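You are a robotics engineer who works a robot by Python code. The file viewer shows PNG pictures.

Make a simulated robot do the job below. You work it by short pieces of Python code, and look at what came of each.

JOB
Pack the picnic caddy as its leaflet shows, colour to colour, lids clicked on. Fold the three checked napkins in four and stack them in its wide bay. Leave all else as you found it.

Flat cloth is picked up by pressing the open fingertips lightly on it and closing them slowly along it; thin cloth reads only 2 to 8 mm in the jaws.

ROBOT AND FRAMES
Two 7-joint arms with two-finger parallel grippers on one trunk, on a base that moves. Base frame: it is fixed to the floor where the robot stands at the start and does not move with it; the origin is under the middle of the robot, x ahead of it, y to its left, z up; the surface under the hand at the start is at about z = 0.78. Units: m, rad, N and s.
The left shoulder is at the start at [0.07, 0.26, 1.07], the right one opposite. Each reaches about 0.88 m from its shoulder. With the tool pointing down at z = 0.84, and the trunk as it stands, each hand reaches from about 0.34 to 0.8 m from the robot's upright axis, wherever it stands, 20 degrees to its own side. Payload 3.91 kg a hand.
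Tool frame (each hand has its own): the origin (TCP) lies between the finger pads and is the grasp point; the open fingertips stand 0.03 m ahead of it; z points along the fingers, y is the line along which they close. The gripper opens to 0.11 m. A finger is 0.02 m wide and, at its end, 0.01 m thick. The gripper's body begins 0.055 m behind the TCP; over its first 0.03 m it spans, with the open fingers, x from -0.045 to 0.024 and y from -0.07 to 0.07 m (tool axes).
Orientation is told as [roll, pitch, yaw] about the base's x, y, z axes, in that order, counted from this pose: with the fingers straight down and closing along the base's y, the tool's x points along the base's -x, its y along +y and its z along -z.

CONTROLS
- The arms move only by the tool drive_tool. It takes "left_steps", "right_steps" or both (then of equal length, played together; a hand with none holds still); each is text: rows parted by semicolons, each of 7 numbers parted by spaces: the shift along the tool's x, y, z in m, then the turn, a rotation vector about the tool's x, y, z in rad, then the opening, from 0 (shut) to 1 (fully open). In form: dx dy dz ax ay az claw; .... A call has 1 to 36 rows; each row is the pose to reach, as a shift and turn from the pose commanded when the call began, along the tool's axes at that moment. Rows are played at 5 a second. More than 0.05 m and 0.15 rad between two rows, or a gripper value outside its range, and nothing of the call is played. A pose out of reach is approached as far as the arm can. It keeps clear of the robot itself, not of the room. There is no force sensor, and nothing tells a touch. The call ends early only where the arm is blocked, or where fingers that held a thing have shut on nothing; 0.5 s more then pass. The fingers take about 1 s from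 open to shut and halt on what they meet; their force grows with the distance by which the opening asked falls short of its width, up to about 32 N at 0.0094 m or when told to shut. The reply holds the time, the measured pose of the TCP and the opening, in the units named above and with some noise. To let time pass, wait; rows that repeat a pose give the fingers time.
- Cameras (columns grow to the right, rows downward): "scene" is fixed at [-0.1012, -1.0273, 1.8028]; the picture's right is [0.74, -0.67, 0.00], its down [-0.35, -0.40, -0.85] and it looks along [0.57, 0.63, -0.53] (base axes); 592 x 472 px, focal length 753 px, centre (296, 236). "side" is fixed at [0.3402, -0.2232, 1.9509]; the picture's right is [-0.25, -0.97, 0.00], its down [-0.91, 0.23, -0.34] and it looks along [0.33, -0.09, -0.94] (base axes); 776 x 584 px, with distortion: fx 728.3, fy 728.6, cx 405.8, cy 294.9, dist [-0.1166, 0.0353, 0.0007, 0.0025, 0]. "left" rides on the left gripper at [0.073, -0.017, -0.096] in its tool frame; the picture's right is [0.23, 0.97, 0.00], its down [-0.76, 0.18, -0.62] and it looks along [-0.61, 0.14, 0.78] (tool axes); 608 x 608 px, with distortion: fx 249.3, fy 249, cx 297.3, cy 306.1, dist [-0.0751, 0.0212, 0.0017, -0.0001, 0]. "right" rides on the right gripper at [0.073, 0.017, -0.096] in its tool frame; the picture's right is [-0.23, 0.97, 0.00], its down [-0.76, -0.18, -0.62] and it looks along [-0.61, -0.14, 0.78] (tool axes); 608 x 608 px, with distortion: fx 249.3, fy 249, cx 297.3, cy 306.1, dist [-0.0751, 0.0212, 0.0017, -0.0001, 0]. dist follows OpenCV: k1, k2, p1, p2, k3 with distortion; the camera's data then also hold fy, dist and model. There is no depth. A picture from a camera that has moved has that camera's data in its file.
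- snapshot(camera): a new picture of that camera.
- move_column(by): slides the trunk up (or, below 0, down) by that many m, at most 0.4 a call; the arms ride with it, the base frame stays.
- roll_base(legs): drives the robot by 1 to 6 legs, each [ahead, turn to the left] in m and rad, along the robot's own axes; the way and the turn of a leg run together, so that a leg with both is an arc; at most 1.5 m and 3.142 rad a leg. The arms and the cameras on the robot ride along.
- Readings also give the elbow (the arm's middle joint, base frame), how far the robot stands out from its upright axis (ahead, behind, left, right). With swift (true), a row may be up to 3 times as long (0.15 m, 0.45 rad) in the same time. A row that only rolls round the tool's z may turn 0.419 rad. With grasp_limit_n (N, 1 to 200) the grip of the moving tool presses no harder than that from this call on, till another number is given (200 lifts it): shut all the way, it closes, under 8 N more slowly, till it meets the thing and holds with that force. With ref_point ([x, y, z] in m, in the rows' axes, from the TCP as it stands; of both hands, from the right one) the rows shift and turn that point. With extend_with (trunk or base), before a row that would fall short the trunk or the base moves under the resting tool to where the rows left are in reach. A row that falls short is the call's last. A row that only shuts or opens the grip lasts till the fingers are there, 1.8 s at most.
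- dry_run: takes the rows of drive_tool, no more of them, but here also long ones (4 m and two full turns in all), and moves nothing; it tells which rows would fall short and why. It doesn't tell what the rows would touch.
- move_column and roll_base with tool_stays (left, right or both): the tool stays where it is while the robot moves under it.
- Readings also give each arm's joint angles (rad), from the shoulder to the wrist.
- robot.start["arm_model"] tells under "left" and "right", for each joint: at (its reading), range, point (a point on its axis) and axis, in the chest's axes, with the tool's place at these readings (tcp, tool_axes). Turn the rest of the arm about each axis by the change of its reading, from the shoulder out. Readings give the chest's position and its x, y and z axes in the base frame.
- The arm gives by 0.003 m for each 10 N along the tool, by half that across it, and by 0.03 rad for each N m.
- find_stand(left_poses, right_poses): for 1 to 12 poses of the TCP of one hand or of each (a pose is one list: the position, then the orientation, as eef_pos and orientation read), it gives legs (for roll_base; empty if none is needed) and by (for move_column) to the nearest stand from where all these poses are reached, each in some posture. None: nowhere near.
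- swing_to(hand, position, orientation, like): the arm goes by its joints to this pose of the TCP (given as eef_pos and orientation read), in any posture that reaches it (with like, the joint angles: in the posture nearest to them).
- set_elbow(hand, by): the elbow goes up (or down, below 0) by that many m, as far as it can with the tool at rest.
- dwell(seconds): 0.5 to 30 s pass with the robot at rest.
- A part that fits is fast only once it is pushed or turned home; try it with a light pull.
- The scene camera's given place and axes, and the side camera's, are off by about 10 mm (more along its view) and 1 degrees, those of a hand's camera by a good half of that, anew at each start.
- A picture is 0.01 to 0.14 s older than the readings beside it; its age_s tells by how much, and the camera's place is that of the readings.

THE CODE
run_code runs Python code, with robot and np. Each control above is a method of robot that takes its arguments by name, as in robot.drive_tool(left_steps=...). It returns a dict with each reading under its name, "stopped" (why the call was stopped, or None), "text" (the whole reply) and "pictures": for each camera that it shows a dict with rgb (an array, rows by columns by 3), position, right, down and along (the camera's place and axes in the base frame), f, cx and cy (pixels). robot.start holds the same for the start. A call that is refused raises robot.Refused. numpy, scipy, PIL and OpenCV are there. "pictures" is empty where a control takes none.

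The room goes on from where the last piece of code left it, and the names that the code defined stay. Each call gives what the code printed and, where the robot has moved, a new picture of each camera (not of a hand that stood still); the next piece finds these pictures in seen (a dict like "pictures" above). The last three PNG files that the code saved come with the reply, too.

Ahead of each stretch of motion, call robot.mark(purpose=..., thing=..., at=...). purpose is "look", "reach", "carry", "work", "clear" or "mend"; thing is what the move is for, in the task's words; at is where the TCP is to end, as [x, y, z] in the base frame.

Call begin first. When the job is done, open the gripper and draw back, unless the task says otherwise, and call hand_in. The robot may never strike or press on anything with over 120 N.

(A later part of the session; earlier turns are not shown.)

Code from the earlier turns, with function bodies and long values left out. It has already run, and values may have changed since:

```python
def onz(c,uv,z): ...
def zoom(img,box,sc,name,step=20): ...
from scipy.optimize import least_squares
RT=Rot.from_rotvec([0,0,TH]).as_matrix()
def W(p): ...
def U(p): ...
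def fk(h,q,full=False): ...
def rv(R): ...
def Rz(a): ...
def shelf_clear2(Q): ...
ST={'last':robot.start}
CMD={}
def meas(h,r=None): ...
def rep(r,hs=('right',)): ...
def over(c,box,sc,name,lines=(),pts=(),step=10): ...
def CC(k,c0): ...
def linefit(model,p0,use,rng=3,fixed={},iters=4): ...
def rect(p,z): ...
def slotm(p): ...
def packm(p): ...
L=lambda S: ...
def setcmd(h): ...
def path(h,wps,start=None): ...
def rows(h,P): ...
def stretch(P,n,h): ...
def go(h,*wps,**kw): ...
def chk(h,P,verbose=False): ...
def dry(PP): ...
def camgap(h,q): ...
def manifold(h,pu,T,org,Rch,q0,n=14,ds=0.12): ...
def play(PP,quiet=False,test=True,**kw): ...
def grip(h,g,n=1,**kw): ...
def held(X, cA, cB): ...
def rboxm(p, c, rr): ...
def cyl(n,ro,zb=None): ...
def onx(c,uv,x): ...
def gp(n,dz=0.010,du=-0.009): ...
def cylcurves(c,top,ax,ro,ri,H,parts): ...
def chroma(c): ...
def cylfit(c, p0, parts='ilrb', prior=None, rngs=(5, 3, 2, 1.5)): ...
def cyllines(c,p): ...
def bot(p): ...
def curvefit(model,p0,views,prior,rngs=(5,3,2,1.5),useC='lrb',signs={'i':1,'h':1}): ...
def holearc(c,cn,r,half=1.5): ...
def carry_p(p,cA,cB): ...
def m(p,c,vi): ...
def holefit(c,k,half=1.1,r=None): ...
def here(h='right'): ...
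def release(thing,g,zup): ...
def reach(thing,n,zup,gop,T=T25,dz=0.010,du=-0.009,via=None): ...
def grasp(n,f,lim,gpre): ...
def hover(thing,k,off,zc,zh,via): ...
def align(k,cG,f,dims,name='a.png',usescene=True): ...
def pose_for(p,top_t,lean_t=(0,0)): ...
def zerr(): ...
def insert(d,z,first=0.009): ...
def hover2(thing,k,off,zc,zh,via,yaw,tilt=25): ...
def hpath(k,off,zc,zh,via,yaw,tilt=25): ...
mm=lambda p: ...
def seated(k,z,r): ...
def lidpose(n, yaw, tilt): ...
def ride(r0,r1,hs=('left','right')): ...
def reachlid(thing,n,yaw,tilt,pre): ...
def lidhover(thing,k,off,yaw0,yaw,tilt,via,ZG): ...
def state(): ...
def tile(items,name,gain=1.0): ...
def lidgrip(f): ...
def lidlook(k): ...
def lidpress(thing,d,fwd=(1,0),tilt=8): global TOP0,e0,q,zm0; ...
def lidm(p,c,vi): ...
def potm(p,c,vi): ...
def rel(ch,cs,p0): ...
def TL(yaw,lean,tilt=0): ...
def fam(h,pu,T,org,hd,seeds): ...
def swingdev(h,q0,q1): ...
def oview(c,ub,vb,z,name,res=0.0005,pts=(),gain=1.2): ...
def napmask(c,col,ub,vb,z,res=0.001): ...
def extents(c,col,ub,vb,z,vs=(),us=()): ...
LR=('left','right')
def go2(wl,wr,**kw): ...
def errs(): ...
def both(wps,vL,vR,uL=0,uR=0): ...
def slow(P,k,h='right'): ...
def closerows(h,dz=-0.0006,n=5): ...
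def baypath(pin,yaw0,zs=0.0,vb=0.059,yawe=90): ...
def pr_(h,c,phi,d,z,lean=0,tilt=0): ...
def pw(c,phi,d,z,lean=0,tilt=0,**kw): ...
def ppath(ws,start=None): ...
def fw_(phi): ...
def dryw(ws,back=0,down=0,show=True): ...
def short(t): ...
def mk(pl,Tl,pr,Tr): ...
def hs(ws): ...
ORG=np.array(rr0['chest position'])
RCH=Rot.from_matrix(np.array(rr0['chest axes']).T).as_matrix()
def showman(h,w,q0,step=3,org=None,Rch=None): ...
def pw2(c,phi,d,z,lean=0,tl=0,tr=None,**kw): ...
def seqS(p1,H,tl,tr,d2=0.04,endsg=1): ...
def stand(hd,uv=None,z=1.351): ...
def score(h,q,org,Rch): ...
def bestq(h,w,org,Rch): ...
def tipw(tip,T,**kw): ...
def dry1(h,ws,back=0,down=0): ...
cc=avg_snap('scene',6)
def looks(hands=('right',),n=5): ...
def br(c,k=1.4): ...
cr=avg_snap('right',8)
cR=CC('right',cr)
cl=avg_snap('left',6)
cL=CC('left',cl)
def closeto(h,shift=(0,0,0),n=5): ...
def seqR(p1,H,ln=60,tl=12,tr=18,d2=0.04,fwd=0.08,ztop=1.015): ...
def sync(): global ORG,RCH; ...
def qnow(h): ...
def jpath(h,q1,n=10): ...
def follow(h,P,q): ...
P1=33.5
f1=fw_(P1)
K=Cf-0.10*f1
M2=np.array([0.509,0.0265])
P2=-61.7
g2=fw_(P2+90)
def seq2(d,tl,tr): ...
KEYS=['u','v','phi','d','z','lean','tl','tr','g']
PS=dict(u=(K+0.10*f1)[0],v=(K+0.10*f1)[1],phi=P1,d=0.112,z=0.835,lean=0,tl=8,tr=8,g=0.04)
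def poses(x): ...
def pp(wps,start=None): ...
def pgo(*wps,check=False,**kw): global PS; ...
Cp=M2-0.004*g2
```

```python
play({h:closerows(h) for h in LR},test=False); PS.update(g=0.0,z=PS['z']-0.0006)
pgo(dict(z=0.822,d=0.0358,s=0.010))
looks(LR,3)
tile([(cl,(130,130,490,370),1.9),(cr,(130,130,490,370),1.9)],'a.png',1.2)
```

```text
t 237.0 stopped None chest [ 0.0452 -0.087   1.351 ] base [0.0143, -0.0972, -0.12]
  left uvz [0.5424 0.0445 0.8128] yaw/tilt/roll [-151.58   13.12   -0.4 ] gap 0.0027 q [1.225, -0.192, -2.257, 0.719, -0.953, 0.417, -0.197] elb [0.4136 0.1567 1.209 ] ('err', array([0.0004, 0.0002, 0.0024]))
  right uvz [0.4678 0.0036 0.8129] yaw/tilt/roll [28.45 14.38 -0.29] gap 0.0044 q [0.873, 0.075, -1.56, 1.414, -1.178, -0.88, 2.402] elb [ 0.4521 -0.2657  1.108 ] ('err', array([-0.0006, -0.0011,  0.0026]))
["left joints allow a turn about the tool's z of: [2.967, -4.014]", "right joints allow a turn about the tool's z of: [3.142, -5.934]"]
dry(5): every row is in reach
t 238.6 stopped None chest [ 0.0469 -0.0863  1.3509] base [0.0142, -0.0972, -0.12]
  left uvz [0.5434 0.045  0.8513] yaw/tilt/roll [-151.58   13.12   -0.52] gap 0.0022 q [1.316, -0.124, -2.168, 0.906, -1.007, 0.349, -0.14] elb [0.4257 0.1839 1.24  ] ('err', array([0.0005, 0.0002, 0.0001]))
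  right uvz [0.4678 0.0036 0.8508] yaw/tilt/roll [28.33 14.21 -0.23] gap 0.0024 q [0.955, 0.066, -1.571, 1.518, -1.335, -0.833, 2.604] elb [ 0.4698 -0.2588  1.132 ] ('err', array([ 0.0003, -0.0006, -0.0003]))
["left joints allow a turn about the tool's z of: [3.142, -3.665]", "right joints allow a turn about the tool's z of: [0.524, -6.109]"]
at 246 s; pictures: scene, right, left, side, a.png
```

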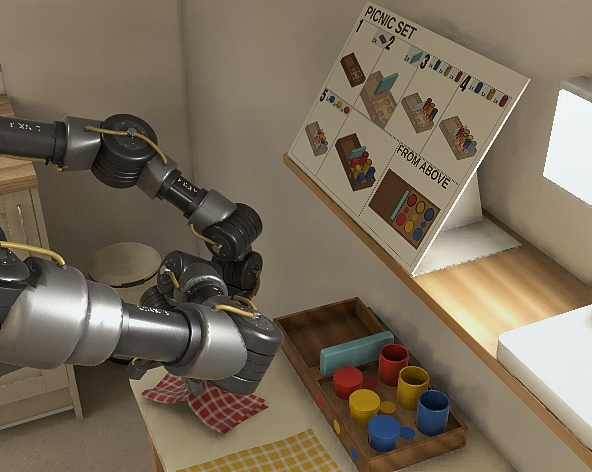

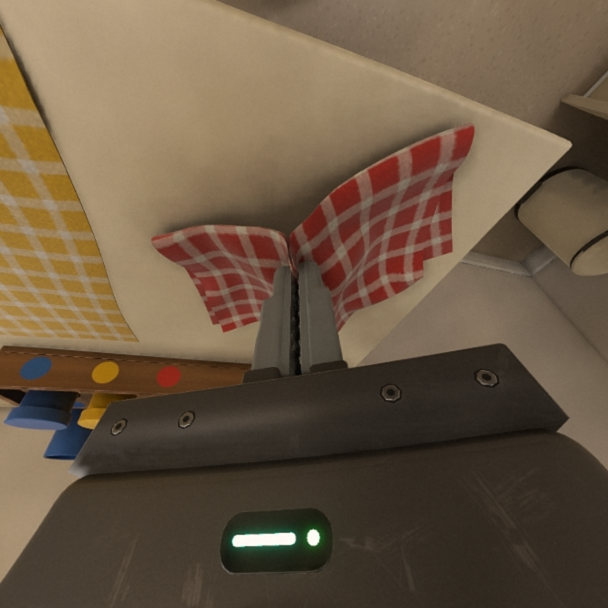

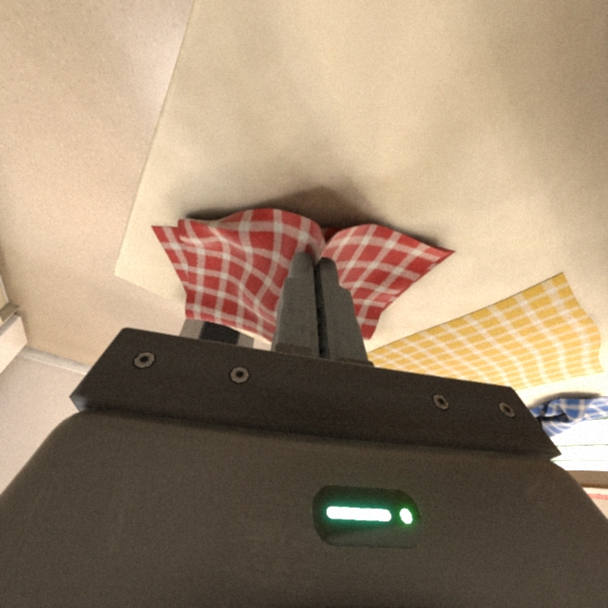

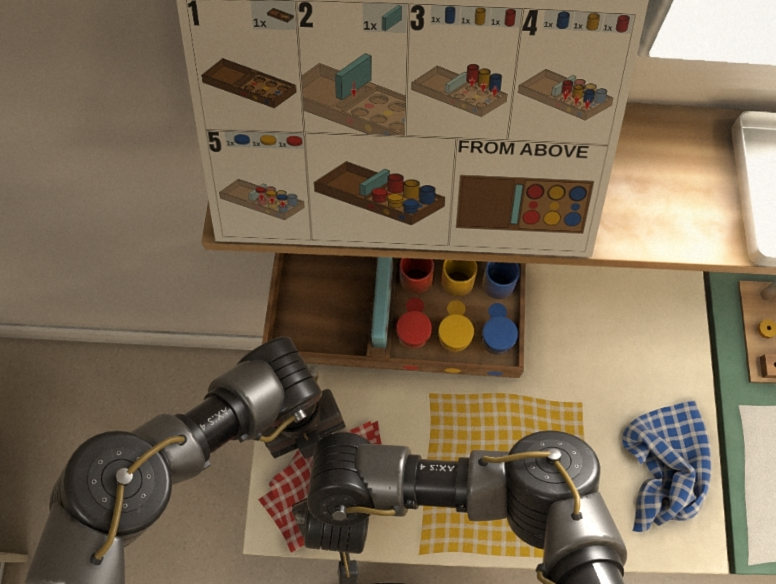

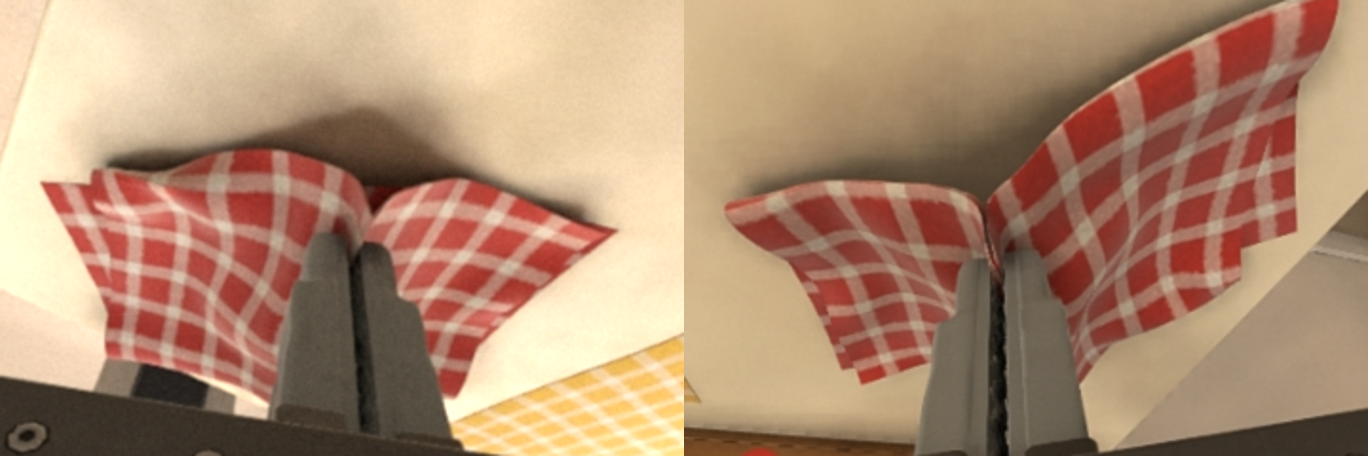

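```python
f2=fw_(P2)
robot.mark(purpose='mend',thing='red checked napkin',at=list(W(np.r_[Cp-0.01*f2,0.85])))
pgo(dict(c=Cp-0.012*f2,z=0.797,s=0.012),dict(g=0.045,n=3),dict(c=Cp+0.03*f2,z=0.832,d=0.038,g=0.04,s=0.02))
looks(LR,4)
tile([(cl,(130,130,490,370),1.9),(cr,(130,130,490,370),1.9)],'a.png',1.2)
```

```text
dry(10): every row is in reach
t 249.2 stopped None chest [ 0.0469 -0.0863  1.3508] base [0.0143, -0.0972, -0.12]
  left uvz [0.5594 0.0197 0.8605] yaw/tilt/roll [-151.69   13.18   -0.29] gap 0.0393 q [1.312, -0.225, -2.203, 0.754, -1.028, 0.44, -0.168] elb [0.4235 0.1463 1.24  ] ('err', array([ 0.0003,  0.0003, -0.0007]))
  right uvz [ 0.4797 -0.0236  0.8609] yaw/tilt/roll [28.39 13.92 -0.52] gap 0.0394 q [1.018, 0.133, -1.623, 1.6, -1.332, -0.773, 2.653] elb [ 0.4866 -0.2806  1.15  ] ('err', array([-0.0001, -0.0004, -0.0002]))
["left joints allow a turn about the tool's z of: [3.142, -4.014]", "right joints allow a turn about the tool's z of: [0.349, -6.109]"]
at 249 s; pictures: scene, right, left, side, a.png
```

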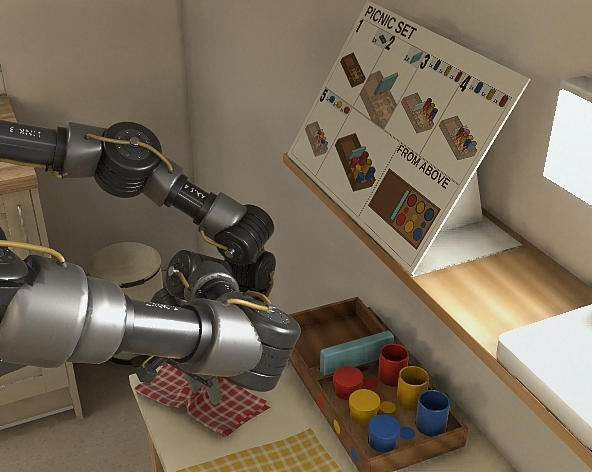

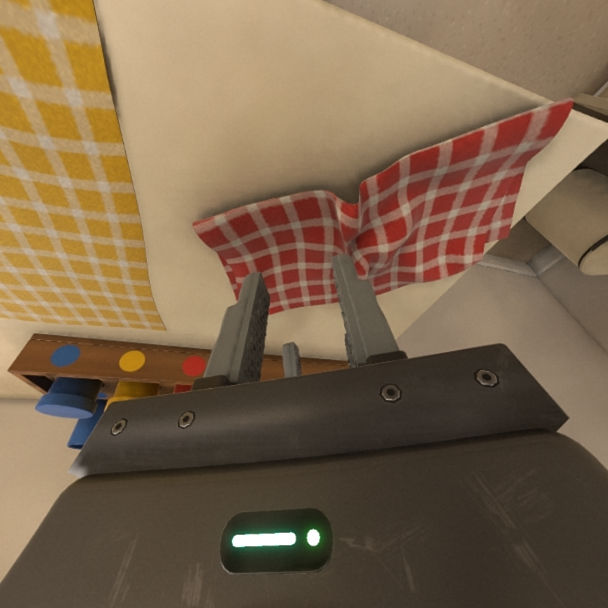

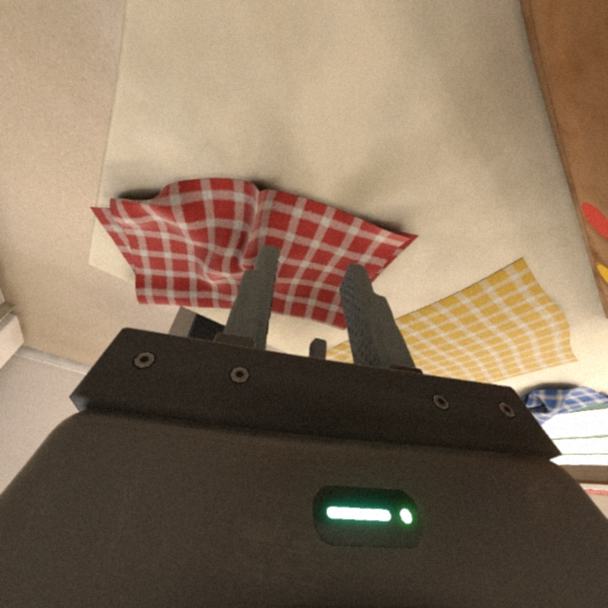

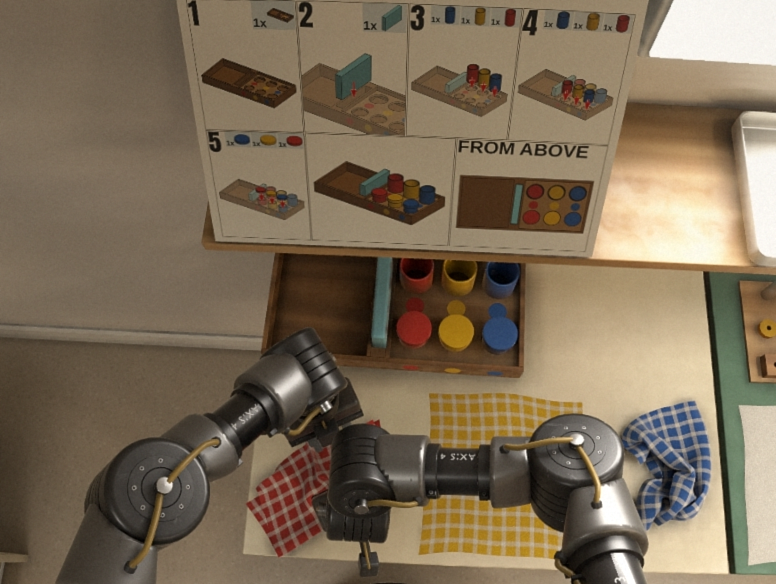

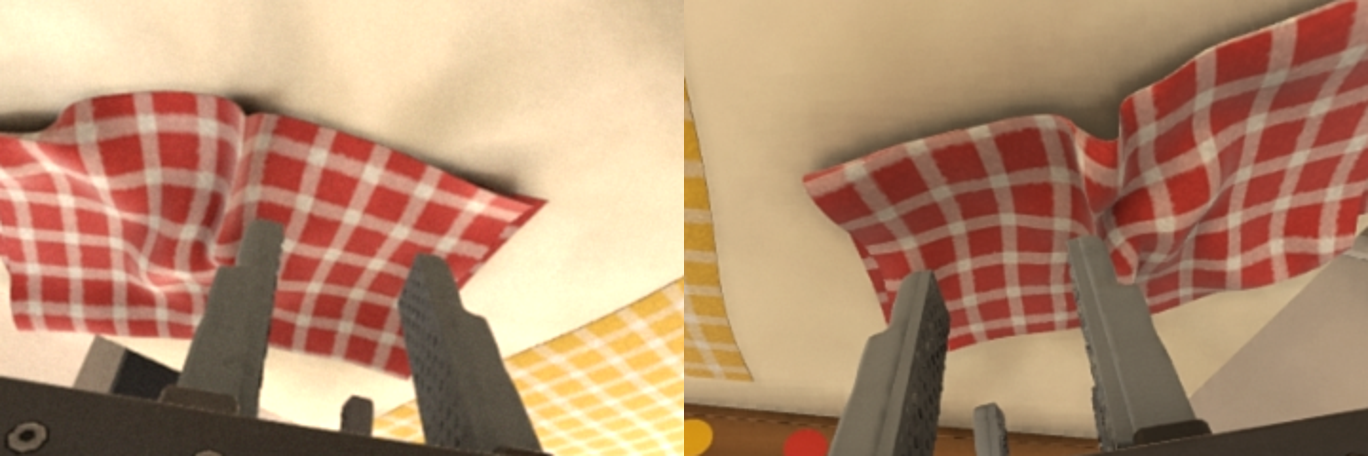

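```python
oview(cL,(0.44,0.64),(-0.13,0.05),0.782,'a.png',res=0.00022,gain=1.1)
oview(cR,(0.44,0.64),(-0.13,0.05),0.782,'b.png',res=0.00022,gain=1.2)
zoom(br(cc,1.4),(195,375,285,445),11,'c.png',10)
for nm,c,a in [('bottom free',cL,(417.5,235.5)),('crease end',cR,(193,223.5))]:
    print(nm,[U(onz(c,np.array(a,float),z)).round(4) for z in (0.780,0.786,0.792)])
```

```text
bottom free [array([ 0.5959, -0.0478,  0.78  ]), array([ 0.5971, -0.0429,  0.786 ]), array([ 0.5983, -0.038 ,  0.792 ])]
crease end [array([ 0.4999, -0.0904,  0.78  ]), array([ 0.4956, -0.089 ,  0.786 ]), array([ 0.4912, -0.0876,  0.792 ])]
at 249 s; pictures: a.png, b.png, c.png
```

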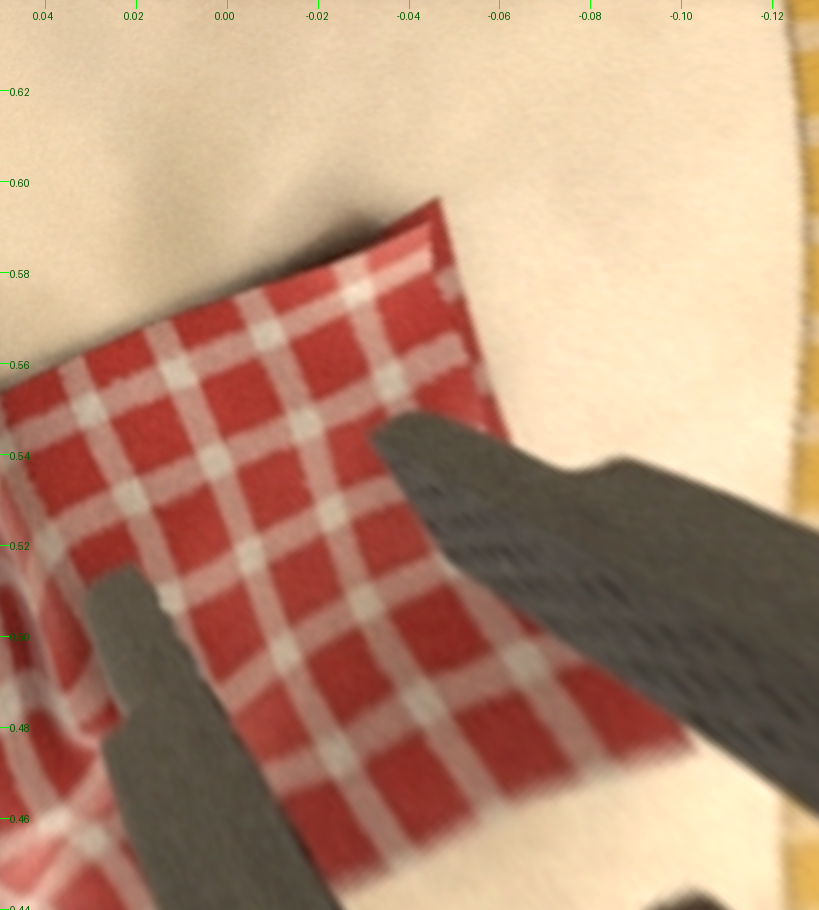

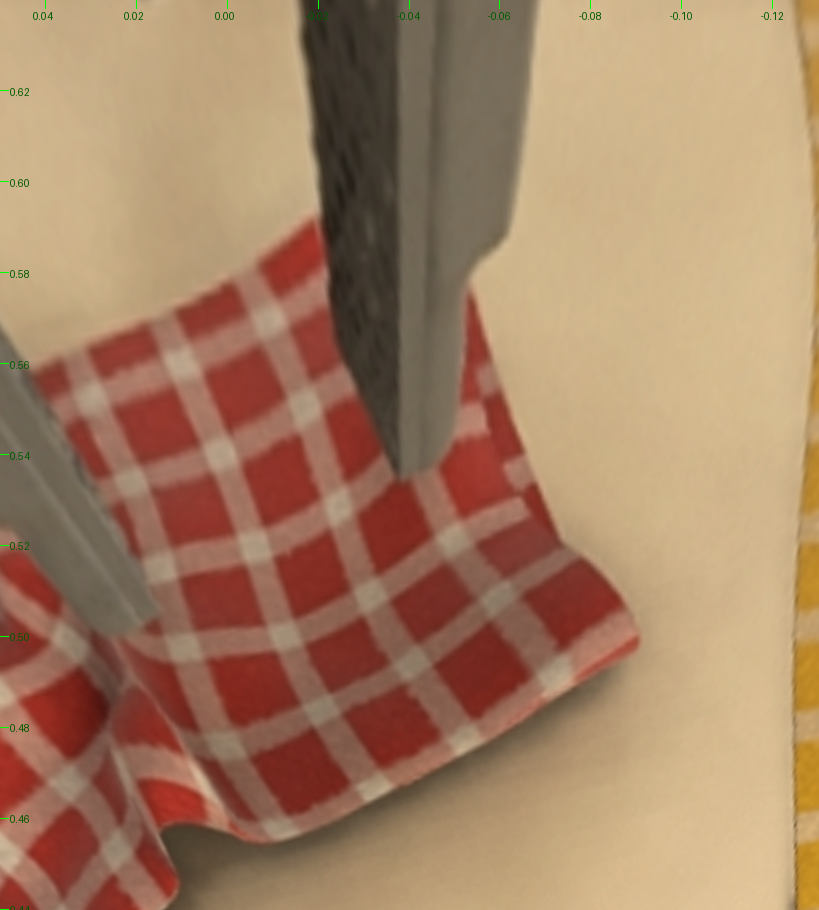

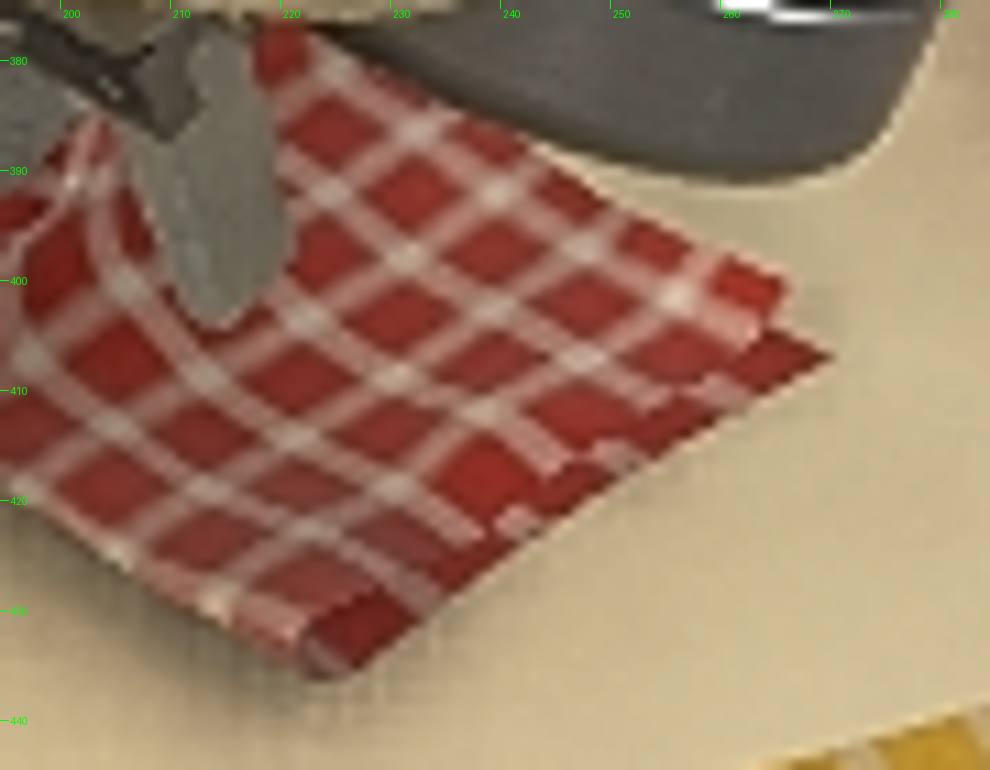

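```python
def pdry(wps,back=0,down=0,hd=0,start=None,via=None):
    """dry run of a pair path as if the base stood `back` further back, turned by hd, trunk lower by down"""
    PP,st=pp(wps,start); n=len(PP['left']); idx=np.unique(np.linspace(0,n-1,min(n,36)).round().astype(int))
    Rb=Rz(np.radians(-hd)); o=np.r_[ORG[:2],0]; off=RCH[:,0]*back+[0,0,down]
    Q={h:[(Rb@(PP[h][i][0]-o+off)+o,Rb@PP[h][i][1],PP[h][i][2]) for i in idx] for h in LR}
    try: t=robot.dry_run(**{h+'_steps':rows(h,P) for h,P in Q.items()})['text']
    except robot.Refused as e: t='REFUSED '+str(e)
    return '(%d/%d) '%(len(idx),n)+short(t)
P2=-69.8; f2=fw_(P2); g2=fw_(P2+90); Ec=np.array([0.543,-0.0665])
def s_pinch(d,tl,tr): return [dict(c=Ec-0.010*f2,phi=P2,d=d,z=0.80,lean=-4.5,tl=tl,tr=tr,g=0.032,r=0.3),dict(z=0.7808,s=0.008),dict(c=Ec-0.022*f2,g=0)]
s_lift=[dict(c=Ec-0.015*f2,z=0.85,lean=5,tl=11,tr=11,s=0.02,r=0.5),dict(c=(0.56,0.01),phi=-35,z=0.94,lean=25,tl=13,tr=13,s=0.022,r=0.5),dict(c=(0.61,0.06),phi=0,z=1.0,lean=48,s=0.022)]
s_bay=[dict(c=(0.74,0.062),z=0.99,lean=52,s=0.02,r=0.5),dict(c=(0.86,0.062),z=0.935,lean=50,s=0.02),dict(c=(0.865,0.062),z=0.895,lean=46,s=0.012),dict(c=(0.80,0.062),z=0.875,lean=35,r=0.5),dict(c=(0.75,0.062),z=0.805,lean=22)]
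for back in (0,-0.04,-0.08):
    for d,tl,tr in ((0.04,8,9),(0.04,10,10)):
        print(back,d,tl,tr,pdry(s_pinch(d,tl,tr)+s_lift,back))
for back in (-0.06,-0.08): print('bay',back,pdry(s_pinch(0.04,10,10)+s_lift+s_bay,back))
```

```text
0 0.04 8 9 (27/27) l[3,4,5,6,7,8,9,10] joint 2 at its end 0.028/0.07 | r[10,11,12] the arm would meet the other arm 0.013/0.035
0 0.04 10 10 (27/27) l[3,4,5,6,7,8,9,10,11] joint 2, 3 at its end 0.028/0.07 | r[19,20,21,22,23,24,25,26] BODY 0.011/0.087
-0.04 0.04 8 9 (27/27) l[3,4,5,6,7,8,9] joint 2 at its end 0.004/0.017 | r[13,14,15] joint 5, 7 at its end 0.019/0.087
-0.04 0.04 10 10 (27/27) l[3,4,5,6,7,8,9] joint 2 at its end 0.006/0.017 | r[13,14,15] joint 5, 7 at its end 0.019/0.087
-0.08 0.04 8 9 (27/27) l[5,6,7] BODY 0.008/0.0 | r[11,12,13,14,15,16,17,18,19,20,21,22,23] joint 5, 7 at its end 0.011/0.035
-0.08 0.04 10 10 (27/27) l[4,5,6,7,8] BODY 0.004/0.017 | r[11,12,13,14,15,16,17,18,19,20,21,22,23] joint 5, 7 at its end 0.011/0.035
bay -0.06 (36/53) l[3,4,5,6] BODY 0.013/0.035 | r[9,10,11,12,13] joint 5, 7 at its end 0.038/0.175
bay -0.08 (36/53) l[3,4,5,6] BODY 0.004/0.017 | r[8,9,10,11,12,13,14,15,16] joint 5, 7 at its end 0.011/0.035
at 249 s; pictures: scene, side
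```

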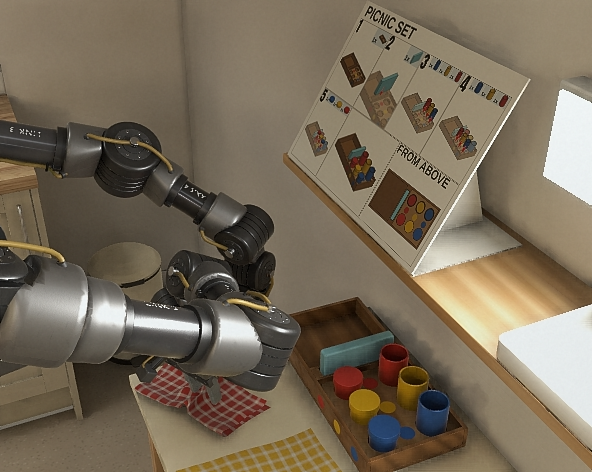

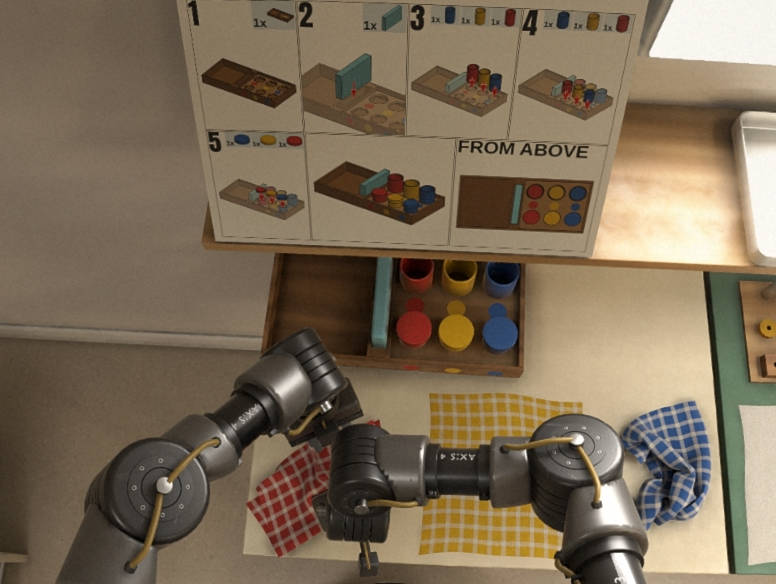

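```python
s_lift=[dict(c=(0.555,-0.035),phi=-58,z=0.835,lean=3,tl=11,tr=11,s=0.02,r=0.5),dict(c=(0.59,0.01),phi=-22,z=0.92,lean=22,tl=13,tr=13,s=0.022,r=0.5),dict(c=(0.63,0.06),phi=0,z=1.0,lean=48,s=0.022)]
for back in (-0.06,-0.08):
    for hd in (-4,-7,-10):
        print(back,hd,pdry(s_pinch(0.04,9,10)+s_lift+s_bay,back,0,hd))
```

```text
-0.06 -4 (36/50) OK
-0.06 -7 (36/50) OK
-0.06 -10 (36/50) OK
-0.08 -4 (36/50) OK
-0.08 -7 (36/50) OK
-0.08 -10 (36/50) OK
at 249 s; pictures: scene, side
```

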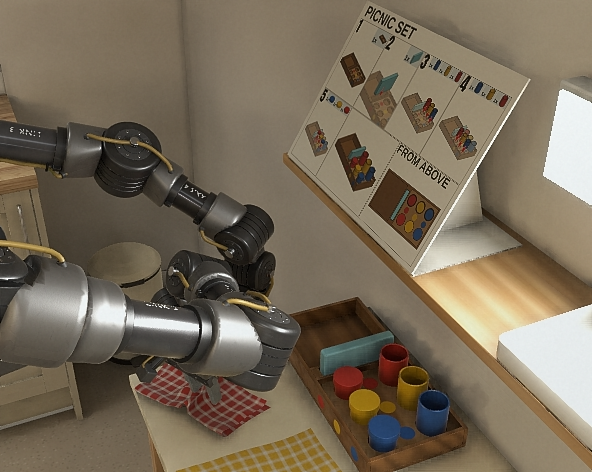

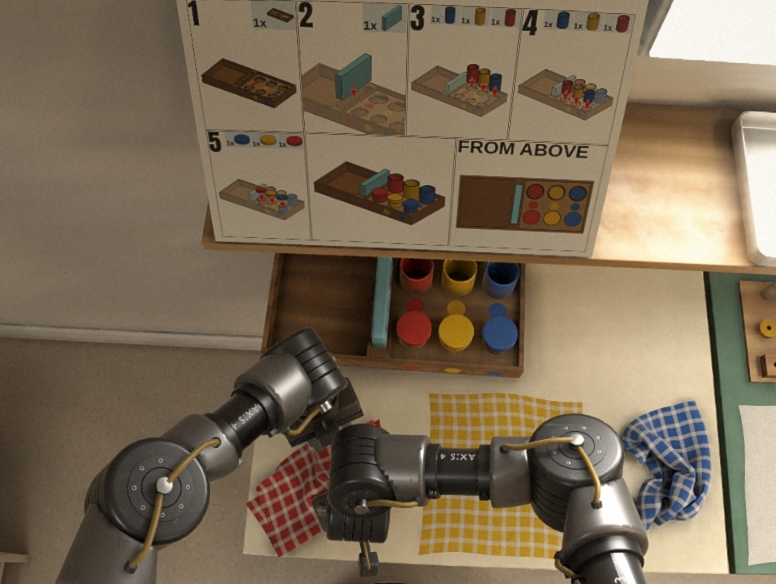

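```python
for back,hd in ((-0.04,-8),(-0.05,-8),(-0.05,-6)):
    print(back,hd,pdry(s_pinch(0.04,9,10)+s_lift+s_bay,back,0,hd))
    th=np.radians(hd); R2=Rz(th)@RCH; o2=ORG+Rz(th/2)@RCH[:,0]*(-back)
    for h in LR:
        p,T,X,ax=fk(h,qnow(h),True); Xu=U(X@R2.T+o2); print('  ',h,'tcp',U(p@R2.T+o2).round(3),'shelf %.3f'%shelf_clear2(Xu),Xu[3:].round(2).tolist())
```

```text
-0.04 -8 (36/50) r[31] the arm is stretched 0.007/0.017
   left tcp [ 0.608 -0.047  0.86 ] shelf 0.033 [[0.49, 0.1, 1.24], [0.64, -0.04, 1.12], [0.65, -0.03, 1.05], [0.64, -0.04, 0.99]]
   right tcp [ 0.525 -0.08   0.861] shelf 0.142 [[0.5, -0.33, 1.15], [0.52, -0.11, 1.11], [0.48, -0.09, 1.05], [0.49, -0.09, 0.99]]
-0.05 -8 (36/50) OK
   left tcp [ 0.618 -0.046  0.86 ] shelf 0.025 [[0.5, 0.1, 1.24], [0.65, -0.04, 1.12], [0.66, -0.03, 1.05], [0.65, -0.04, 0.99]]
   right tcp [ 0.534 -0.078  0.861] shelf 0.132 [[0.51, -0.33, 1.15], [0.53, -0.1, 1.11], [0.49, -0.09, 1.05], [0.5, -0.09, 0.99]]
-0.05 -6 (36/50) OK
   left tcp [ 0.617 -0.027  0.86 ] shelf 0.027 [[0.5, 0.11, 1.24], [0.65, -0.02, 1.12], [0.66, -0.01, 1.05], [0.65, -0.02, 0.99]]
   right tcp [ 0.534 -0.062  0.861] shelf 0.130 [[0.51, -0.32, 1.15], [0.53, -0.09, 1.11], [0.49, -0.08, 1.05], [0.5, -0.07, 0.99]]
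at 249 s; pictures: scene, side
```

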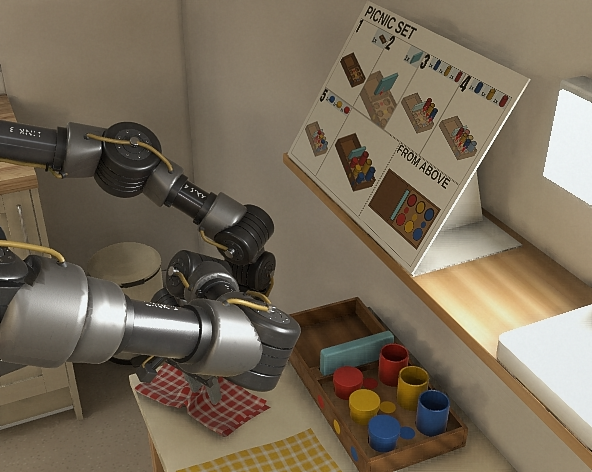

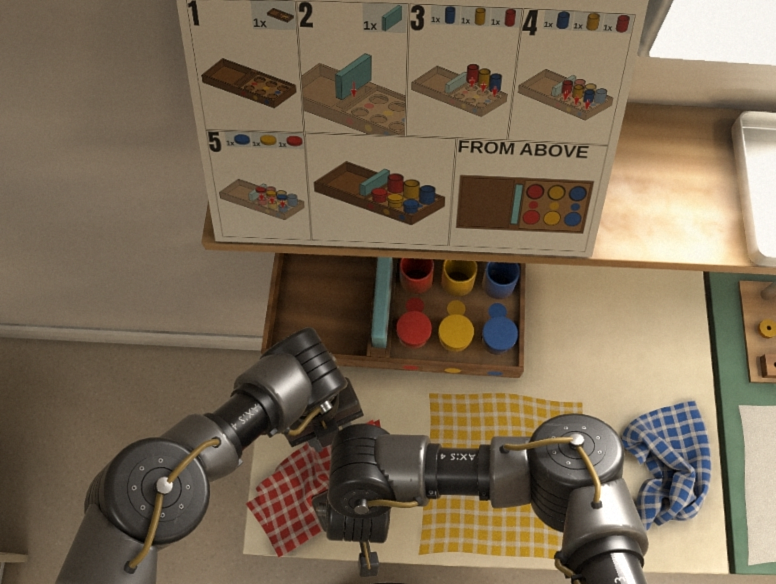

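```python
def resync():
    """take the pair's state from the readings"""
    global PS
    sync()
    for h in LR: setcmd(h)
    def res(x):
        Q=poses(np.r_[x,0]); return np.concatenate([np.r_[W(Q[h][0])-CMD[h][0],0.1*rv(RT@Q[h][1]@CMD[h][1].T)] for h in LR])
    s=least_squares(res,[PS[k] for k in KEYS[:8]],x_scale=[.01,.01,5,.01,.01,5,5,5]); PS.update(zip(KEYS[:8],s.x)); print({k:round(float(v),4) for k,v in PS.items()},'res %.4f'%abs(s.fun).max())
robot.mark(purpose='reach',thing='red checked napkin',at=list(W(np.r_[Ec,0.83])))
r=robot.roll_base(legs=[[0.052,-0.113]]); rep(r,LR); resync()
pgo(dict(c=Ec-0.010*f2,phi=P2,d=0.04,z=0.806,lean=-4.5,tl=9,tr=10,g=0.033,s=0.02),check=True)
looks(LR,3)
def tipmarks(c,h,name,box=(200,180,420,350),sc=4.5,z=0.781):
    p,R=meas(h); g=ST['last'][h+'_finger_gap']; L=[]
    for s in (-1,1):
        Q=np.array([p+R@np.array([x,s*y,0.03]) for x,y in ((-.01,g/2),(.01,g/2),(.01,g/2+.01),(-.01,g/2+.01),(-.01,g/2))]); Q[:,2]=z; L.append(Q)
    over(dict(c,rgb=br(c,1.2)),box,sc,name,lines=L)
tipmarks(cL,'left','a.png'); tipmarks(cR,'right','b.png')
```

```text
t 250.9 stopped None chest [ 0.0981 -0.0775  1.3507] base [0.0708, -0.1062, -0.233]
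  left uvz [ 0.62   -0.0308  0.8605] yaw/tilt/roll [-158.05   13.18   -0.23] gap 0.0393 q [1.312, -0.227, -2.204, 0.749, -1.028, 0.443, -0.169] elb [0.4994 0.1083 1.24  ] ('err', array([ 0.0609, -0.0502, -0.0007]))
  right uvz [ 0.5361 -0.065   0.8612] yaw/tilt/roll [21.92 13.81 -0.29] gap 0.0394 q [1.016, 0.136, -1.62, 1.602, -1.328, -0.771, 2.648] elb [ 0.5144 -0.323   1.15  ] ('err', array([ 0.0563, -0.0418,  0.0001]))
{'u': 0.5782, 'v': -0.0479, 'phi': -68.0695, 'd': 0.0383, 'z': 0.8317, 'lean': 0.0276, 'tl': 13.1932, 'tr': 13.7924, 'g': 0.04} res 0.0004
rows 4 bad [] margin 0.16 shelf 0.029 elbow z 1.22
rows 4 bad [] margin 0.25 shelf 0.116 elbow z 1.15
dry(4): every row is in reach
t 252.8 stopped None chest [ 0.0986 -0.0787  1.3508] base [0.0704, -0.1061, -0.233]
  left uvz [ 0.5822 -0.0445  0.835 ] yaw/tilt/roll [-159.08    9.     -4.53] gap 0.0332 q [1.272, -0.251, -2.197, 0.871, -1.052, 0.257, -0.07] elb [0.4927 0.0998 1.227 ] ('err', array([-0.0001, -0.0007, -0.0005]))
  right uvz [ 0.4986 -0.0751  0.8353] yaw/tilt/roll [19.51  9.8   4.41] gap 0.0333 q [0.934, 0.194, -1.611, 1.648, -1.255, -0.756, 2.616] elb [ 0.4967 -0.3458  1.125 ] ('err', array([ 0.0007, -0.0002, -0.0002]))
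["left joints allow a turn about the tool's z of: [0.524, -3.665]", "right joints allow a turn about the tool's z of: [0.524, -6.109]"]
at 253 s; pictures: scene, right, left, side, a.png, b.png
```

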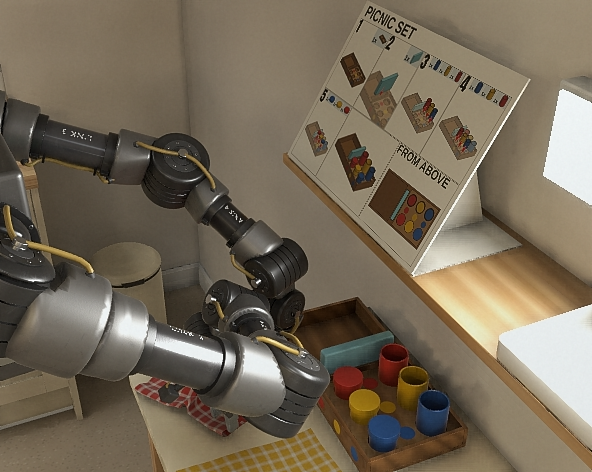

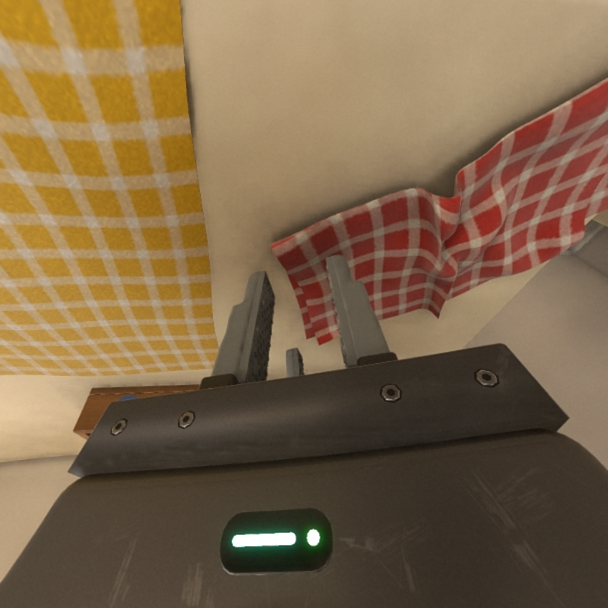

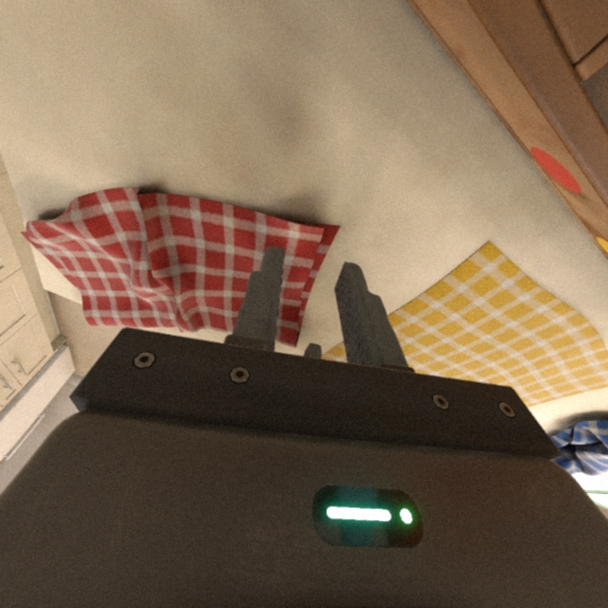

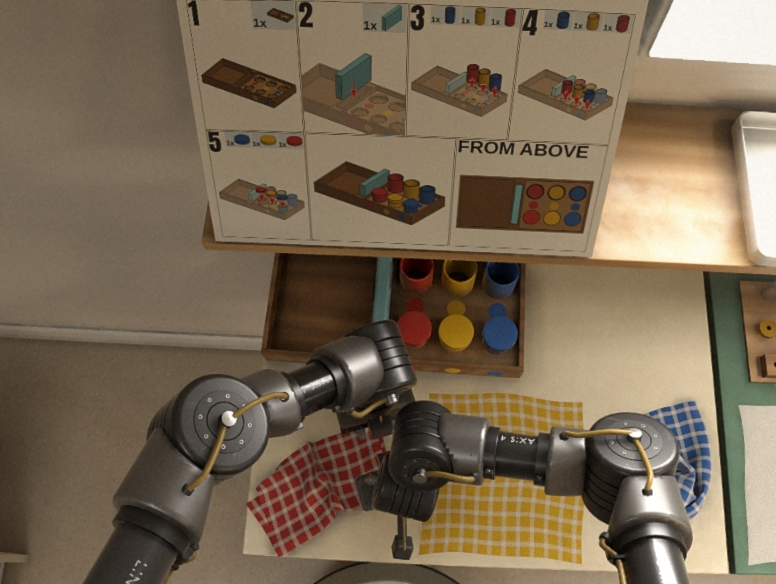

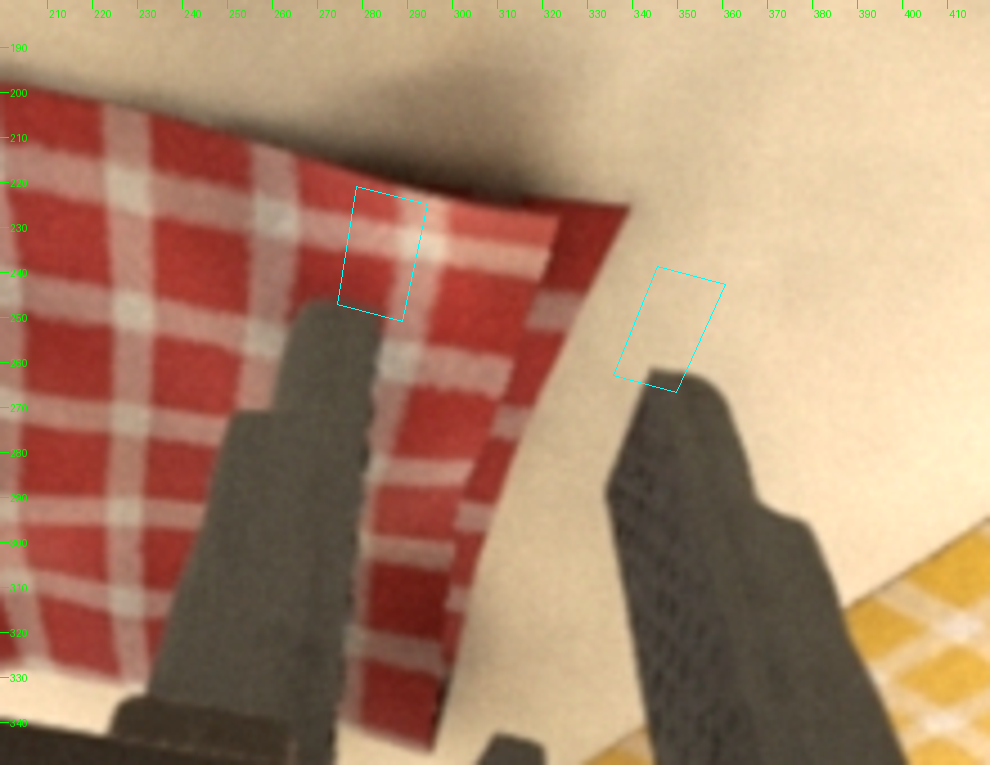

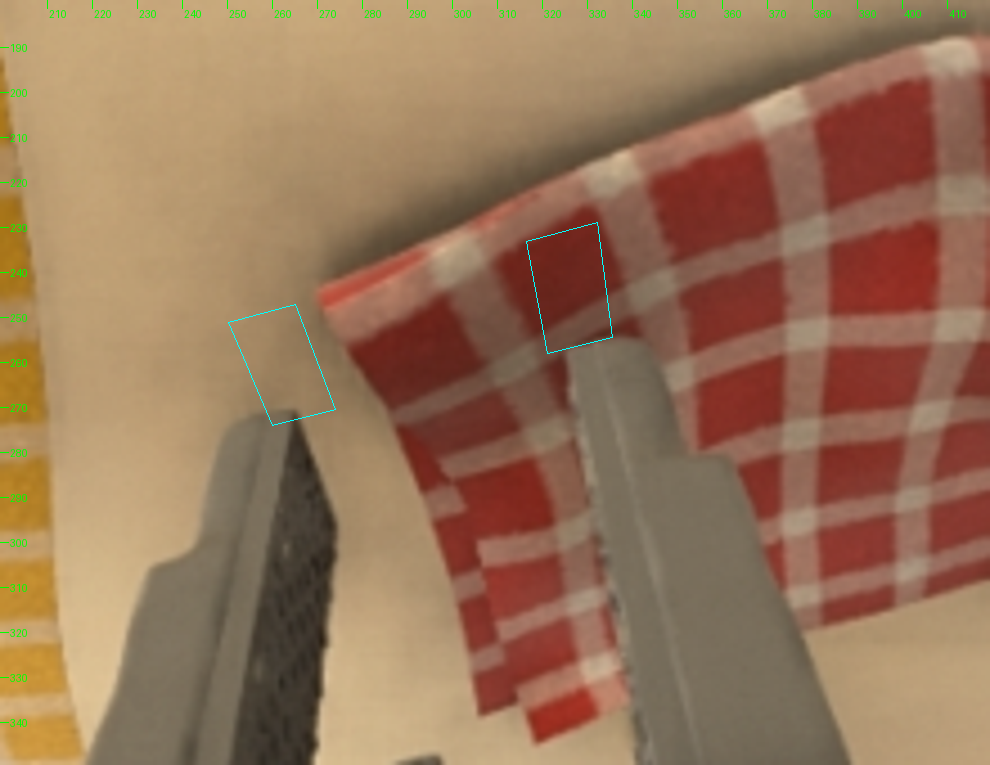

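```python
c0=Ec-0.0125*f2-0.0035*g2
robot.mark(purpose='work',thing='red checked napkin',at=list(W(np.r_[c0,0.81])))
pgo(dict(c=c0,d=0.039,z=0.7808,s=0.008))
sh=np.r_[-0.0105*f2,-0.0005]
play({'left':closeto('left',sh),'right':closeto('right',np.r_[-0.0125*f2,-0.0005])},test=False); PS.update(g=0.0,u=(c0-0.0115*f2)[0],v=(c0-0.0115*f2)[1],z=0.7803)
pgo(dict(c=c0-0.012*f2,z=0.815,lean=0,tl=10,tr=11,s=0.010))
looks(LR,3)
tile([(cl,(130,130,490,370),1.9),(cr,(130,130,490,370),1.9)],'a.png',1.2)
```

```text
dry(4): every row is in reach
t 254.0 stopped None chest [ 0.097  -0.0787  1.3519] base [0.0705, -0.1061, -0.233]
  left uvz [ 0.5775 -0.0434  0.8126] yaw/tilt/roll [-159.08    8.71   -4.3 ] gap 0.0332 q [1.19, -0.264, -2.152, 0.757, -1.08, 0.206, -0.166] elb [0.4813 0.0928 1.203 ] ('err', array([ 0.0003, -0.0004,  0.0023]))
  right uvz [ 0.4954 -0.0736  0.8127] yaw/tilt/roll [19.62 10.03  4.18] gap 0.0335 q [0.897, 0.188, -1.634, 1.581, -1.166, -0.771, 2.524] elb [ 0.4882 -0.3454  1.115 ] ('err', array([ 0.0007, -0.0002,  0.0024]))
["left joints allow a turn about the tool's z of: [0.873, -4.189]", "right joints allow a turn about the tool's z of: [0.873, -5.934]"]
t 255.4 stopped None chest [ 0.0971 -0.0791  1.3517] base [0.0704, -0.1061, -0.233]
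  left uvz [ 0.5735 -0.0342  0.8146] yaw/tilt/roll [-159.08    9.22   -4.41] gap 0.0019 q [1.203, -0.223, -2.129, 0.824, -1.086, 0.182, -0.152] elb [0.4858 0.108  1.205 ] ('err', array([-0.0001, -0.001 ,  0.0048]))
  right uvz [ 0.4917 -0.0619  0.8123] yaw/tilt/roll [19.62 10.08  4.53] gap 0.0088 q [0.89, 0.162, -1.63, 1.564, -1.168, -0.778, 2.529] elb [ 0.486  -0.3356  1.112 ] ('err', array([ 0.0014, -0.0002,  0.0025]))
["left joints allow a turn about the tool's z of: [0.873, -4.189]", "right joints allow a turn about the tool's z of: [0.873, -6.109]"]
dry(4): every row is in reach
t 256.7 stopped None chest [ 0.0985 -0.0782  1.3506] base [0.0704, -0.1061, -0.233]
  left uvz [ 0.5725 -0.0294  0.8447] yaw/tilt/roll [-159.77   10.2     0.11] gap 0.0019 q [1.267, -0.094, -2.032, 1.07, -1.07, 0.108, -0.093] elb [0.5016 0.1555 1.226 ] ('err', array([-0.0002,  0.    ,  0.0002]))
  right uvz [ 0.4904 -0.0603  0.8445] yaw/tilt/roll [20.31 10.89 -0.  ] gap 0.0017 q [0.991, 0.089, -1.696, 1.637, -1.354, -0.768, 2.803] elb [ 0.5065 -0.3056  1.14  ] ('err', array([ 0.0011, -0.0002,  0.0001]))
["left joints allow a turn about the tool's z of: [1.571, -3.491]", "right joints allow a turn about the tool's z of: [0.175, -6.109]"]
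at 257 s; pictures: scene, right, left, side, a.png
```

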